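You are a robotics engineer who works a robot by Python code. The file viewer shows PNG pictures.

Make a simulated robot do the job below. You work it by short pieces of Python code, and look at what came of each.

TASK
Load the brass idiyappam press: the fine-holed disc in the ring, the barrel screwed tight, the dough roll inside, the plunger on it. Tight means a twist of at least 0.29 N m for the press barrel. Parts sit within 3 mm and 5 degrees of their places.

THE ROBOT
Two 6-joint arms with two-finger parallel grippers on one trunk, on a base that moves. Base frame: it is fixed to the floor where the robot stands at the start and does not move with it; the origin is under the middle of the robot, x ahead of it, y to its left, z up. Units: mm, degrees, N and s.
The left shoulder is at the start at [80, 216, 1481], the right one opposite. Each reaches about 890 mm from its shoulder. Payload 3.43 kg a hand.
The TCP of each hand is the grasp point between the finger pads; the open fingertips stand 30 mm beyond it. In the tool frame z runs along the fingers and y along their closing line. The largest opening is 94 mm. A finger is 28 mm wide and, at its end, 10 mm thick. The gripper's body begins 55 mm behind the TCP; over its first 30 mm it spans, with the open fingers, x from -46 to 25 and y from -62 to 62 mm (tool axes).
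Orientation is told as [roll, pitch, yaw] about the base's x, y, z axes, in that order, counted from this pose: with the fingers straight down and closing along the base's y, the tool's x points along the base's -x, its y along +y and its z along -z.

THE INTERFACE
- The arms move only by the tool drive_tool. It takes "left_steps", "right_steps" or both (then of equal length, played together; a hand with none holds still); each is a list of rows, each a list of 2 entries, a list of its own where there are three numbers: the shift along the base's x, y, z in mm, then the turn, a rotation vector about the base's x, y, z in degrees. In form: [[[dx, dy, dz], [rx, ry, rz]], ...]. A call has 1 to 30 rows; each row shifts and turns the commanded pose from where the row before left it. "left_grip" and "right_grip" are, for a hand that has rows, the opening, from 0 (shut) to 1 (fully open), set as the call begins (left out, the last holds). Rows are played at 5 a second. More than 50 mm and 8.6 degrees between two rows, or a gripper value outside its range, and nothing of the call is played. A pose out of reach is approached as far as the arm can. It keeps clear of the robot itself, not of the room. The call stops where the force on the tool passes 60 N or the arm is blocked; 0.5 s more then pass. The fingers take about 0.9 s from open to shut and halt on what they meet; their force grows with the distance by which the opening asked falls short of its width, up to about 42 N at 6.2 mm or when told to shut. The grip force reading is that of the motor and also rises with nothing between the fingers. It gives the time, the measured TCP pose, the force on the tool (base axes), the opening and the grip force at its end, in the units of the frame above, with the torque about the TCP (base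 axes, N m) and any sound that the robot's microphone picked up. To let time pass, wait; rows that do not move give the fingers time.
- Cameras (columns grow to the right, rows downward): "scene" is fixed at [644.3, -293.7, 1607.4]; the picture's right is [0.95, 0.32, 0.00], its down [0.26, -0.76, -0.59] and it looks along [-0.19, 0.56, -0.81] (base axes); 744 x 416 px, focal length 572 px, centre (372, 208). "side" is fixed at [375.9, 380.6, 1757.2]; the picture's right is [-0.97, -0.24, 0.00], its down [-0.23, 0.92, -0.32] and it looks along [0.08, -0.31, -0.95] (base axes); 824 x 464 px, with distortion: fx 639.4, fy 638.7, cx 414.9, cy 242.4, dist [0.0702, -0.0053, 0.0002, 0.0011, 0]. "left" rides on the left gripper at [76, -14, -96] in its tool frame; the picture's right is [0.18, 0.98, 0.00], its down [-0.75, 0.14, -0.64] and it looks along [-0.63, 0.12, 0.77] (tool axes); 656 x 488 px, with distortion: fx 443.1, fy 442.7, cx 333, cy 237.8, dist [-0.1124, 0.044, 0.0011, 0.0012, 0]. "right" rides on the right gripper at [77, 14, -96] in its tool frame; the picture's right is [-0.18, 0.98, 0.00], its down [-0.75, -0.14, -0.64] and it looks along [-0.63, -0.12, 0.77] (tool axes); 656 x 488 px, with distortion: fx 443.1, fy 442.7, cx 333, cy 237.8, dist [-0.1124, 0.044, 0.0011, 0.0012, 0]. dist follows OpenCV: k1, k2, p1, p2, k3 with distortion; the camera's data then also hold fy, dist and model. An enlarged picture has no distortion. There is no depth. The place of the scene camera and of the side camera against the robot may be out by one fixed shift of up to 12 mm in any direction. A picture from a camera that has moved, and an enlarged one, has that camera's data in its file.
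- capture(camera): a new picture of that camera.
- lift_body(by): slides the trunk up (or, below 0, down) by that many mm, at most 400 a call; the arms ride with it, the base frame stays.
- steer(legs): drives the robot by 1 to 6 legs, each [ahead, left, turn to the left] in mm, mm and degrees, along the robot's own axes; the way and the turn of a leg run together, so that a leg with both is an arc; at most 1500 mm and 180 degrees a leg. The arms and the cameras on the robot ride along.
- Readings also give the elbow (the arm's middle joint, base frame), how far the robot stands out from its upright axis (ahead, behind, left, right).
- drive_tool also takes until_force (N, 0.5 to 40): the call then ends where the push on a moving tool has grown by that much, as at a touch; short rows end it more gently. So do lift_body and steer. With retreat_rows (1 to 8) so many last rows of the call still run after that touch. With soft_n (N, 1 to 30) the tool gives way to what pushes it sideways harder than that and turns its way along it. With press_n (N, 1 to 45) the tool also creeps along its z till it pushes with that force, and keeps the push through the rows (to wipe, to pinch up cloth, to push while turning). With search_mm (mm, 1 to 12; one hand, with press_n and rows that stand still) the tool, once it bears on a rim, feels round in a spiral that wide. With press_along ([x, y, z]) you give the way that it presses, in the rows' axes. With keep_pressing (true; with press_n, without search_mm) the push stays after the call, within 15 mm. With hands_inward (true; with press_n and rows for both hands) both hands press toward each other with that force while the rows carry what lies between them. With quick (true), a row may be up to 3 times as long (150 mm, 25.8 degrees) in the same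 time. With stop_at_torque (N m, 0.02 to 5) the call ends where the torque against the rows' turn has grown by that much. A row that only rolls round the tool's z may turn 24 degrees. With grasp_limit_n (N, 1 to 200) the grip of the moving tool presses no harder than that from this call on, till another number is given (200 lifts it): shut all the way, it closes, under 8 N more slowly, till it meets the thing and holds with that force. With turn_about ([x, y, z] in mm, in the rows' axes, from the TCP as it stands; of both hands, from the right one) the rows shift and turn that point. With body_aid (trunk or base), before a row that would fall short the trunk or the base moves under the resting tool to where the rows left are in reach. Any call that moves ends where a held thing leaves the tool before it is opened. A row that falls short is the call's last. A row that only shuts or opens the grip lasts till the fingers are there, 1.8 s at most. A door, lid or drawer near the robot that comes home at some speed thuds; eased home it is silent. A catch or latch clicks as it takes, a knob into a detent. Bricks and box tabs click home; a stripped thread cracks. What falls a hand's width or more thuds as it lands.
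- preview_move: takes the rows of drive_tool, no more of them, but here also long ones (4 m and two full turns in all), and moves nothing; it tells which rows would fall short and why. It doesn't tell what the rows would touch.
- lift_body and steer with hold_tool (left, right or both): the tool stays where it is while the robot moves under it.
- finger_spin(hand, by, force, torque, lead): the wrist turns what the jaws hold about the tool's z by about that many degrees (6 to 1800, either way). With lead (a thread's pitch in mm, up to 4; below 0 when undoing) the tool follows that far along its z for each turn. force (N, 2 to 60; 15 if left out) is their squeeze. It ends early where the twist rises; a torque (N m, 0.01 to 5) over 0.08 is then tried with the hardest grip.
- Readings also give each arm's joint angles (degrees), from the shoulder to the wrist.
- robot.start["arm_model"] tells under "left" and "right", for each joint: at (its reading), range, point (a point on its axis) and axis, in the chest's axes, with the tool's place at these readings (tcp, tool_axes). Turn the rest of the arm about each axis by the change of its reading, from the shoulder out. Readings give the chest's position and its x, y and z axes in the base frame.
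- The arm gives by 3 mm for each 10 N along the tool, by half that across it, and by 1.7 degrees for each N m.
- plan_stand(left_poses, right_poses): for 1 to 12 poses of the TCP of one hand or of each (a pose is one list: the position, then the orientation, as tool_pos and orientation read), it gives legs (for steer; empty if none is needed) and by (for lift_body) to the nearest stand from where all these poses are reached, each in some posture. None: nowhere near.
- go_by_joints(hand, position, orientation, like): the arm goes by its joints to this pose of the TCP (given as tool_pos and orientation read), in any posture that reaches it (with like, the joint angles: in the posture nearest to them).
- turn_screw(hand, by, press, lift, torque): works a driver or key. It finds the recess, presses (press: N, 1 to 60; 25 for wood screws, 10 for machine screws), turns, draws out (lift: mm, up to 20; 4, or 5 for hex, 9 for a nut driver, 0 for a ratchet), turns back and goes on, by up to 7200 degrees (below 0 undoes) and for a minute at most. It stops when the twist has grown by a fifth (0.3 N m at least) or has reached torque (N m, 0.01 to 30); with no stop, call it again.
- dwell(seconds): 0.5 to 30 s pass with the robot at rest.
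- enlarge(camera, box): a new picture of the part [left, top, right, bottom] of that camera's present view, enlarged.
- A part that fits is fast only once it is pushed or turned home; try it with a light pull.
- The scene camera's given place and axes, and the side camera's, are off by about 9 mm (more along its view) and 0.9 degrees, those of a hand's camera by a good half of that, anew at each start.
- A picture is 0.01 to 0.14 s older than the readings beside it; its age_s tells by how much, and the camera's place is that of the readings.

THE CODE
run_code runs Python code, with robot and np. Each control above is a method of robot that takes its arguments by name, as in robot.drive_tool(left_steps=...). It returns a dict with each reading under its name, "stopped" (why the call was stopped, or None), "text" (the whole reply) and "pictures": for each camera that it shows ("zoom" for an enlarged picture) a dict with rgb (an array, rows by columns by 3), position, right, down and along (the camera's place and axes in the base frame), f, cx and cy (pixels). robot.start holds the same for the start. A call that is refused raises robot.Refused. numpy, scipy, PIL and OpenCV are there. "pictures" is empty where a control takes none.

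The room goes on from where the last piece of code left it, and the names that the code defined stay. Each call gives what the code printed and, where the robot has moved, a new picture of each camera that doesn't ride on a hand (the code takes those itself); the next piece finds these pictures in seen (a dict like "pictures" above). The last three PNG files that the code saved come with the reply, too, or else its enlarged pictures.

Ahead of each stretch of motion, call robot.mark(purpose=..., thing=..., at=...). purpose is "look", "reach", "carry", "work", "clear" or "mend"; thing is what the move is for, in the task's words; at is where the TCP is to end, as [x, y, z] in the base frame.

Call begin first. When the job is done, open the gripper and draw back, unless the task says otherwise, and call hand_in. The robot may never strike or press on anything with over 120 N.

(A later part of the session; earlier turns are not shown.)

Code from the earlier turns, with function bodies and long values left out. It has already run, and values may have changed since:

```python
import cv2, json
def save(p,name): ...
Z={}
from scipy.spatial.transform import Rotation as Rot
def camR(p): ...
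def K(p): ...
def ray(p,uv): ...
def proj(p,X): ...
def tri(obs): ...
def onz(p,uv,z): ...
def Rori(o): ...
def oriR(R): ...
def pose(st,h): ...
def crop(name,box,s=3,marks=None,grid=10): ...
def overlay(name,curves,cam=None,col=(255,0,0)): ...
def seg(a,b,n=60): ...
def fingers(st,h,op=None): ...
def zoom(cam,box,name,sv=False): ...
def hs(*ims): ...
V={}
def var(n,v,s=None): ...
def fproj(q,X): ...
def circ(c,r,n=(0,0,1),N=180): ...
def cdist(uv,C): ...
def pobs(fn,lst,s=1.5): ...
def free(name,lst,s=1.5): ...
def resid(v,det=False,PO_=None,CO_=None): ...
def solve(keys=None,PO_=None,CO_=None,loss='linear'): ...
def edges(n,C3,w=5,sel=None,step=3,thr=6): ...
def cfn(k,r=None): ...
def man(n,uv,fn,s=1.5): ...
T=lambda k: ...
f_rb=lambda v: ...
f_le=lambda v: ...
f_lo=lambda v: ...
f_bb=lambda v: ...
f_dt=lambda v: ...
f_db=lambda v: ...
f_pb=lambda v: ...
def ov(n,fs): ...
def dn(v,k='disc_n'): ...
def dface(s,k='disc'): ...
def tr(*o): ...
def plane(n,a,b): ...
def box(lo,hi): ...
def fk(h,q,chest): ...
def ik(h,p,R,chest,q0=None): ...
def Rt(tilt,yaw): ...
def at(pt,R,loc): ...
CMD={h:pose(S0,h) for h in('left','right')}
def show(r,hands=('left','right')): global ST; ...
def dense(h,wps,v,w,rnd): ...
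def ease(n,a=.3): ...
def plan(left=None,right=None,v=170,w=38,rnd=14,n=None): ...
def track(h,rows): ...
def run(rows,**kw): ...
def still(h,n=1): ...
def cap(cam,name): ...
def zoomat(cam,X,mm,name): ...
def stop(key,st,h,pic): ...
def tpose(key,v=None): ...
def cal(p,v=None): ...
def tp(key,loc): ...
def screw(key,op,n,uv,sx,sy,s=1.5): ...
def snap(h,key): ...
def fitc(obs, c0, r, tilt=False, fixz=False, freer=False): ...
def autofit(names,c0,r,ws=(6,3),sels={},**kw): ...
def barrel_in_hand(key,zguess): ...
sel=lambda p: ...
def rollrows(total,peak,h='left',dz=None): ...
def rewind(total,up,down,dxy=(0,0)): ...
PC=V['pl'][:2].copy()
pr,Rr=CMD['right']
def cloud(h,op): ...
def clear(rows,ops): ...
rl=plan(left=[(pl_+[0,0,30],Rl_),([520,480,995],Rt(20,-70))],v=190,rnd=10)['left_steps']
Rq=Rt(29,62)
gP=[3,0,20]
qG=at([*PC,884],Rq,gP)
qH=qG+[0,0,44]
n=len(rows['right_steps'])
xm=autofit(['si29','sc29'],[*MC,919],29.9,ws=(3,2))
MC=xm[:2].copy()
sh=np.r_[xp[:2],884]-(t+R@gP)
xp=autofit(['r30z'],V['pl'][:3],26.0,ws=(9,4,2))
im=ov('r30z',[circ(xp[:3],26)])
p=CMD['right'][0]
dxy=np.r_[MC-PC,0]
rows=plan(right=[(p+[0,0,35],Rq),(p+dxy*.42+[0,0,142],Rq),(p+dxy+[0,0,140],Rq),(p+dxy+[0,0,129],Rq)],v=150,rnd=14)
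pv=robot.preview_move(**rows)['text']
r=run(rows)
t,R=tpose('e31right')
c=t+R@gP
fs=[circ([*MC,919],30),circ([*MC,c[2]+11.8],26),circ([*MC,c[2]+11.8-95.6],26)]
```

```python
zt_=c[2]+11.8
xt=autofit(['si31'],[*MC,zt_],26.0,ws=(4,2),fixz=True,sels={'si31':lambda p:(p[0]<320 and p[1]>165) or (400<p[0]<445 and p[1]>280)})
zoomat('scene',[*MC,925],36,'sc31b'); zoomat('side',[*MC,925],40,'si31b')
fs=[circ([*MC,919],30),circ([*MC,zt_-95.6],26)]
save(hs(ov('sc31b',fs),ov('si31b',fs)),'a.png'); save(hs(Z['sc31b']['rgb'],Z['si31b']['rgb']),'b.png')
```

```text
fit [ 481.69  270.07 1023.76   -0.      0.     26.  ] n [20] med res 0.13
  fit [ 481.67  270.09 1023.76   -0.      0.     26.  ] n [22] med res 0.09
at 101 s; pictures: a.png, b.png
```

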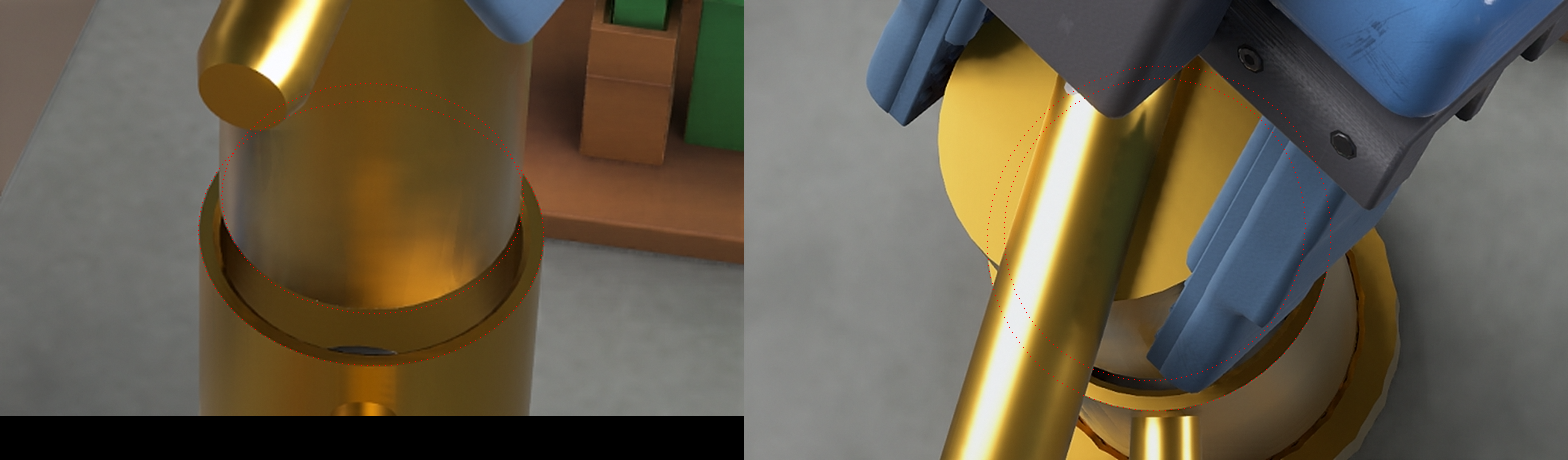

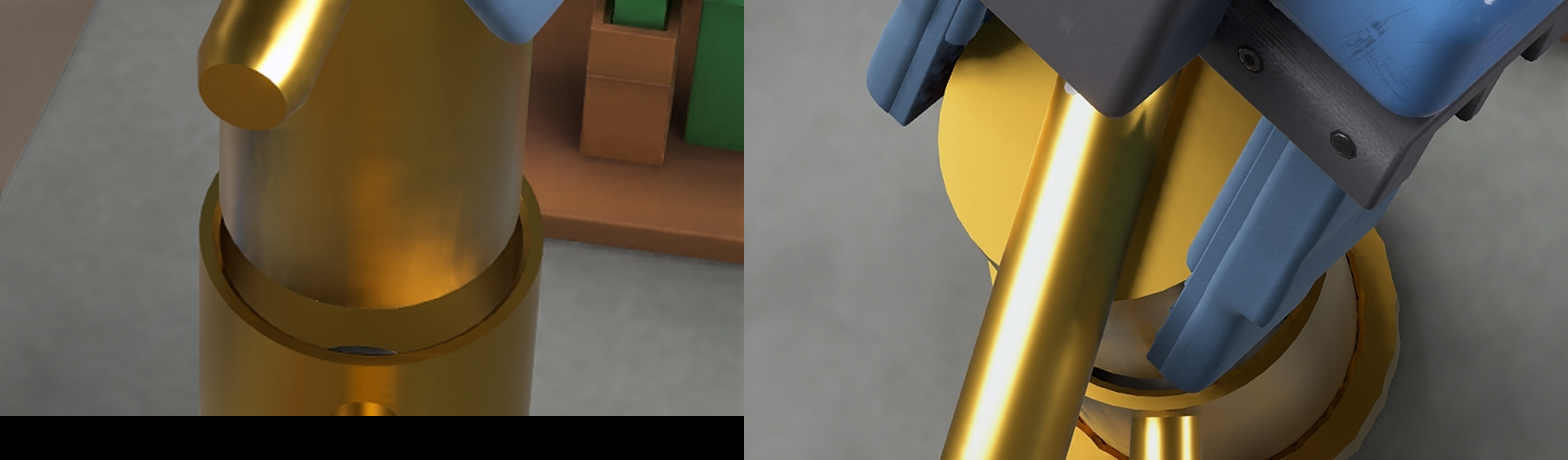

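```python
z0=c[2]
rows={'right_steps':[[[.5,.2,-3],[0,0,0]]]+[[[0,0,-3],[0,0,0]]]*3+[[[0,0,-5],[0,0,0]]]*9+[[[0,0,-3],[0,0,0]]]+[[[0,0,-2],[0,0,0]]]*6}
r=run(rows,until_force=5)
snap('right','e32right'); t,R=tpose('e32right'); c=t+R@gP; print('travel',z0-c[2],'plunger bottom',c[2]+11.8-95.6,c)
zoomat('scene',[*MC,900],95,'sc32'); zoomat('side',[*MC,920],60,'si32')
fs=[circ([*MC,919],30),circ([*MC,c[2]+11.8],26)]
save(hs(ov('sc32',fs),ov('si32',fs)),'a.png')
```

```text
t 105.3 stopped: stopped in row 19 (right hand): the force on the tool changed by as much as was asked; the commanded pose now lies on the row's line, as far along as the tool got chest [-0.2, 218.7, 1431.0] [("right joints allow a turn about the tool's z of", [200.0, -130.0]), ('stopped in row 19 (right hand)', "the force on the tool changed by as much as was asked; the commanded pose now lies on the row's line, as far along as the tool got")]
  right [479.1, 264.9, 966.8] [-0.1, -28.9, 61.6] F [-0.1, -0.5, -2.8] T [-0.01, 0.08, -0.03] open 51.0 42.0 q [-26.5, 7.1, 0.0, 102.3, 16.1, -85.2, -33.0] 
     cmd [479.1 264.9 966.8] [ -0.1 -28.9  61.6]
e32right read [479.1 264.9 966.8] cam [478.68 266.09 968.38]
travel 63.33079836860338 plunger bottom 864.8294229127347 [482.28 271.66 948.63]
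at 105 s; pictures: scene, side, a.png
```

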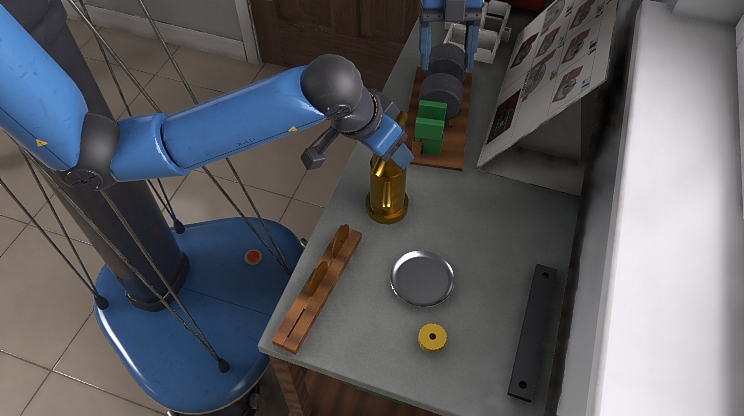

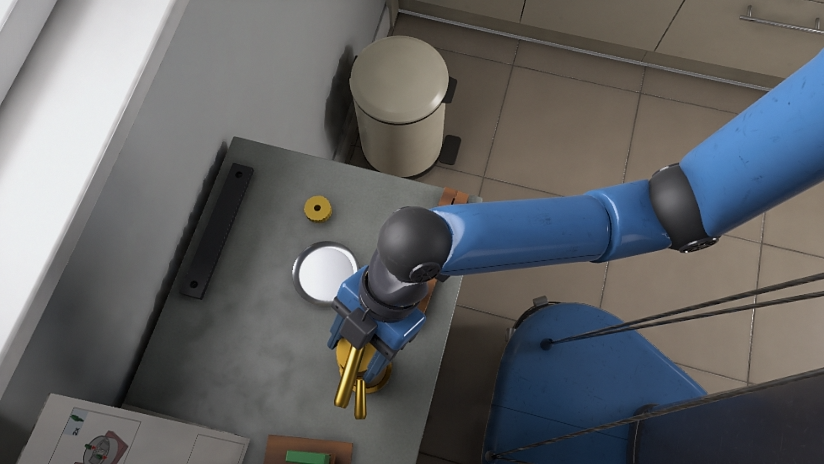

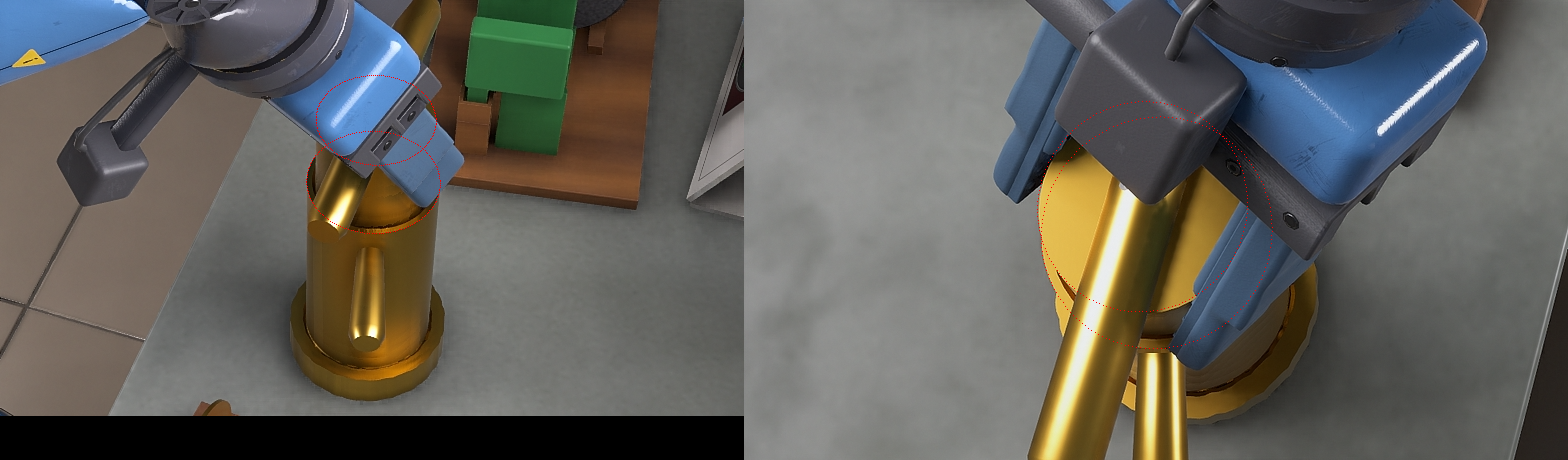

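```python
p,R=CMD['right']; pe=p+[-15,-150,75]
rows=plan(right=[(p+[-6,-14,52],R),(pe,R)],v=140,rnd=12); pv=robot.preview_move(**rows)['text']; print(pv); assert pv.startswith('every row')
robot.mark(purpose='clear',thing='plunger',at=pe.round(1).tolist())
r=run(still('right'),right_grip=84/94)
r=run(rows)
zoomat('scene',[*MC,890],95,'sc33'); zoomat('side',[*MC,920],85,'si33')
xb=autofit(['sc33'],[*MC,919],30,ws=(3,2),fixz=True,sels={'sc33':lambda p:p[1]>175})
xt=autofit(['sc33','si33'],[*MC,960],26,ws=(4,2))
print('plunger bottom',xt[2]-(V['pl'][2]-798.4),'dough top expected about',803.4+V['dough_t'][0]-801.5)
fs=[circ(xb[:3],30),circ(xt[:3],26)]
save(hs(ov('sc33',fs),ov('si33',fs)),'a.png')
cap('scene','scF'); cap('side','siF')
save(hs(cv2.absdiff(Z['scF']['rgb'],Z['sc0']['rgb']),cv2.absdiff(Z['siF']['rgb'],Z['si0']['rgb'])),'b.png')
```

```text
every row is in reach
t 106.0 stopped: None chest [-0.4, 218.7, 1431.1] [('left_mean force', [0.16, -0.25, -0.17]), ('right_mean force', [0.05, -0.26, -0.71]), ("right joints allow a turn about the tool's z of", [200.0, -130.0])]
  right [479.5, 265.1, 966.6] [-0.1, -28.9, 61.6] F [0.7, 0.0, 1.0] T [0.0, 0.03, 0.01] open 84.2 0.0 q [-26.5, 7.1, 0.0, 102.2, 16.1, -85.1, -33.1] 
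     cmd [479.1 264.9 966.8] [ -0.1 -28.9  61.6]
t 108.3 stopped: None chest [-0.6, 218.5, 1431.1] [("right joints allow a turn about the tool's z of", [210.0, -120.0])]
  right [464.7, 114.9, 1041.8] [-0.2, -29.1, 61.6] F [0.4, -0.9, 0.4] T [0.01, 0.02, 0.01] open 84.2 0.0 q [-4.3, 2.8, 0.0, 121.8, 25.1, -106.3, -46.3] 
     cmd [ 464.1  114.9 1041.8] [ -0.1 -28.9  61.6]
  fit [482.39 270.36 919.    -0.     0.    30.  ] n [30] med res 0.14
  fit [482.38 270.36 919.    -0.     0.    30.  ] n [31] med res 0.03
  fit [482.2  270.53 959.16  -0.     0.    26.  ] n [52, 71] med res 0.13
  fit [482.2  270.5  959.17  -0.     0.    26.  ] n [50, 67] med res 0.06
plunger bottom 863.5240949261396 dough top expected about 864.8520137679166
at 108 s; pictures: scene, side, a.png, b.png
```

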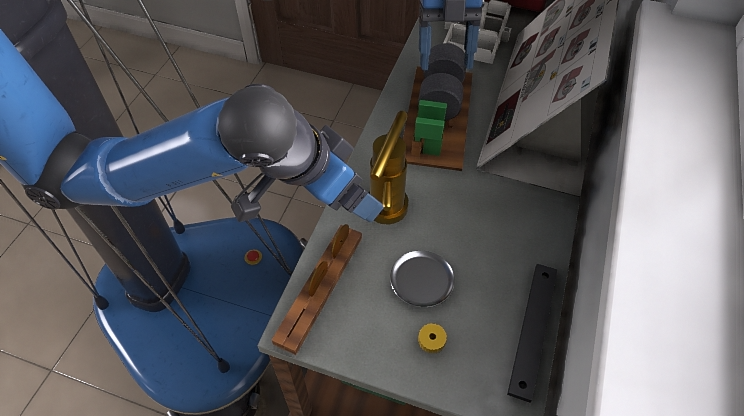

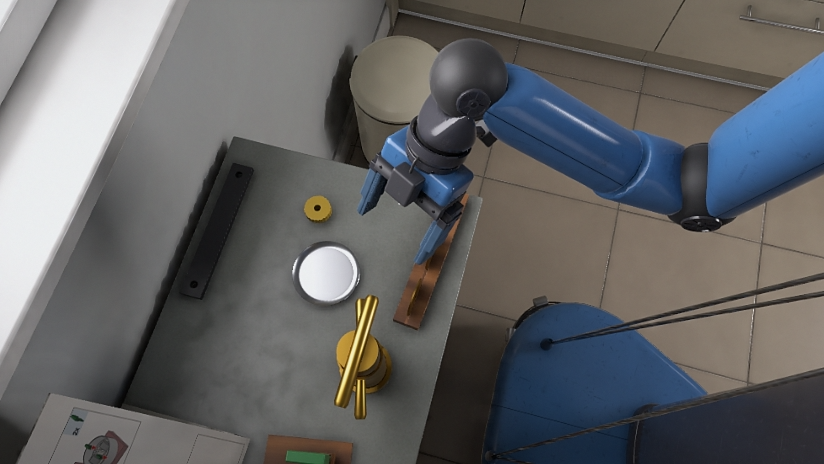

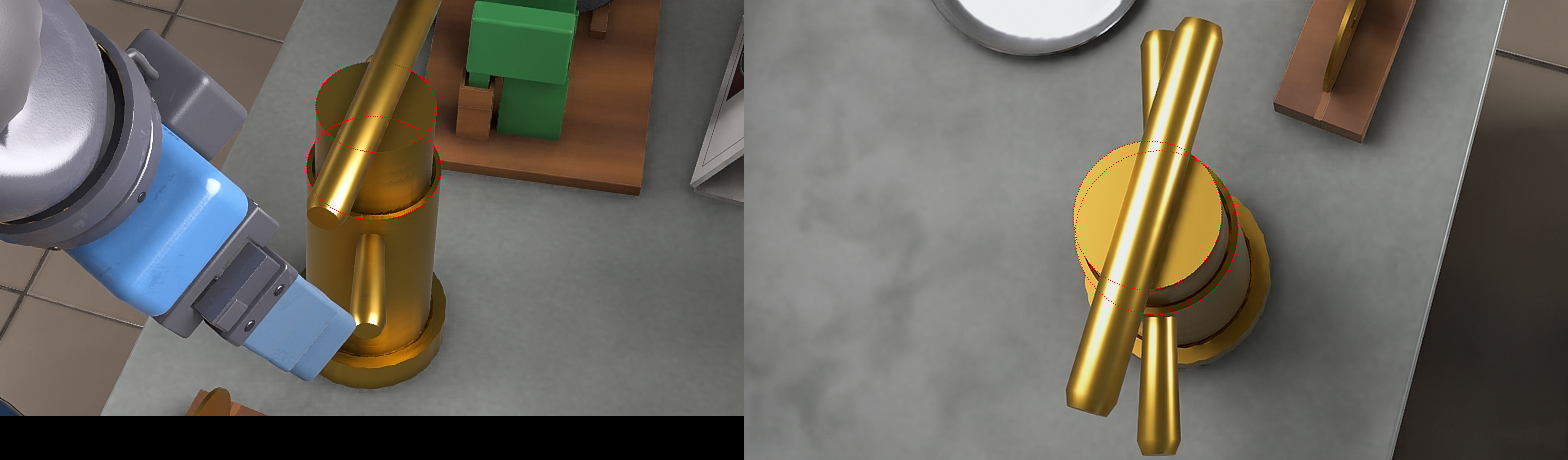

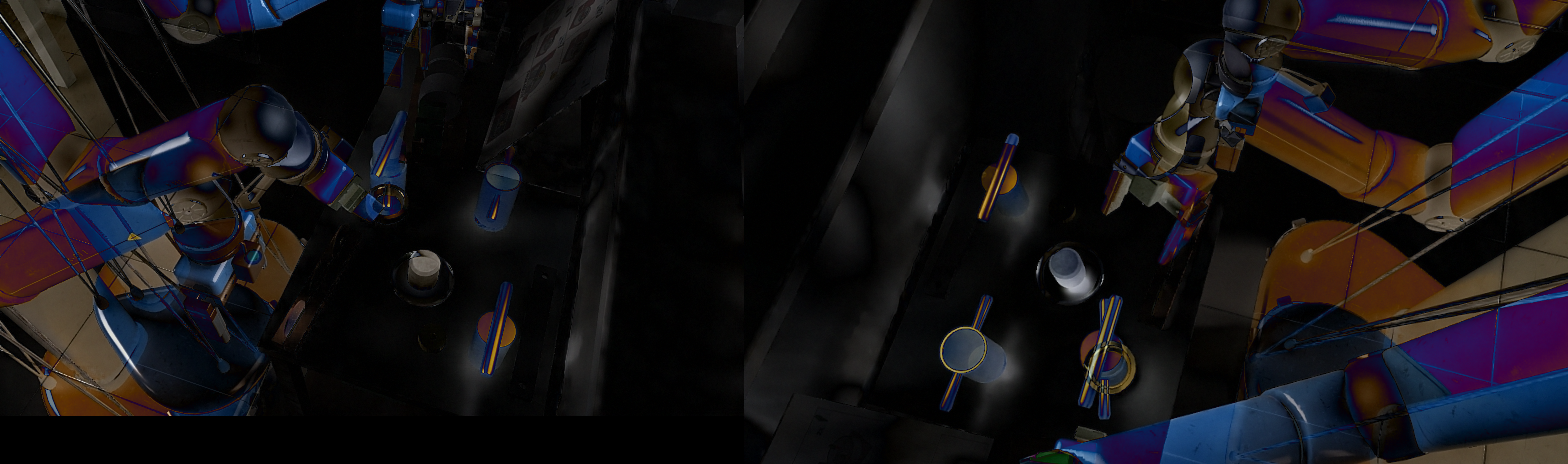

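Request:
hand_in()

```text
Handed in.
```

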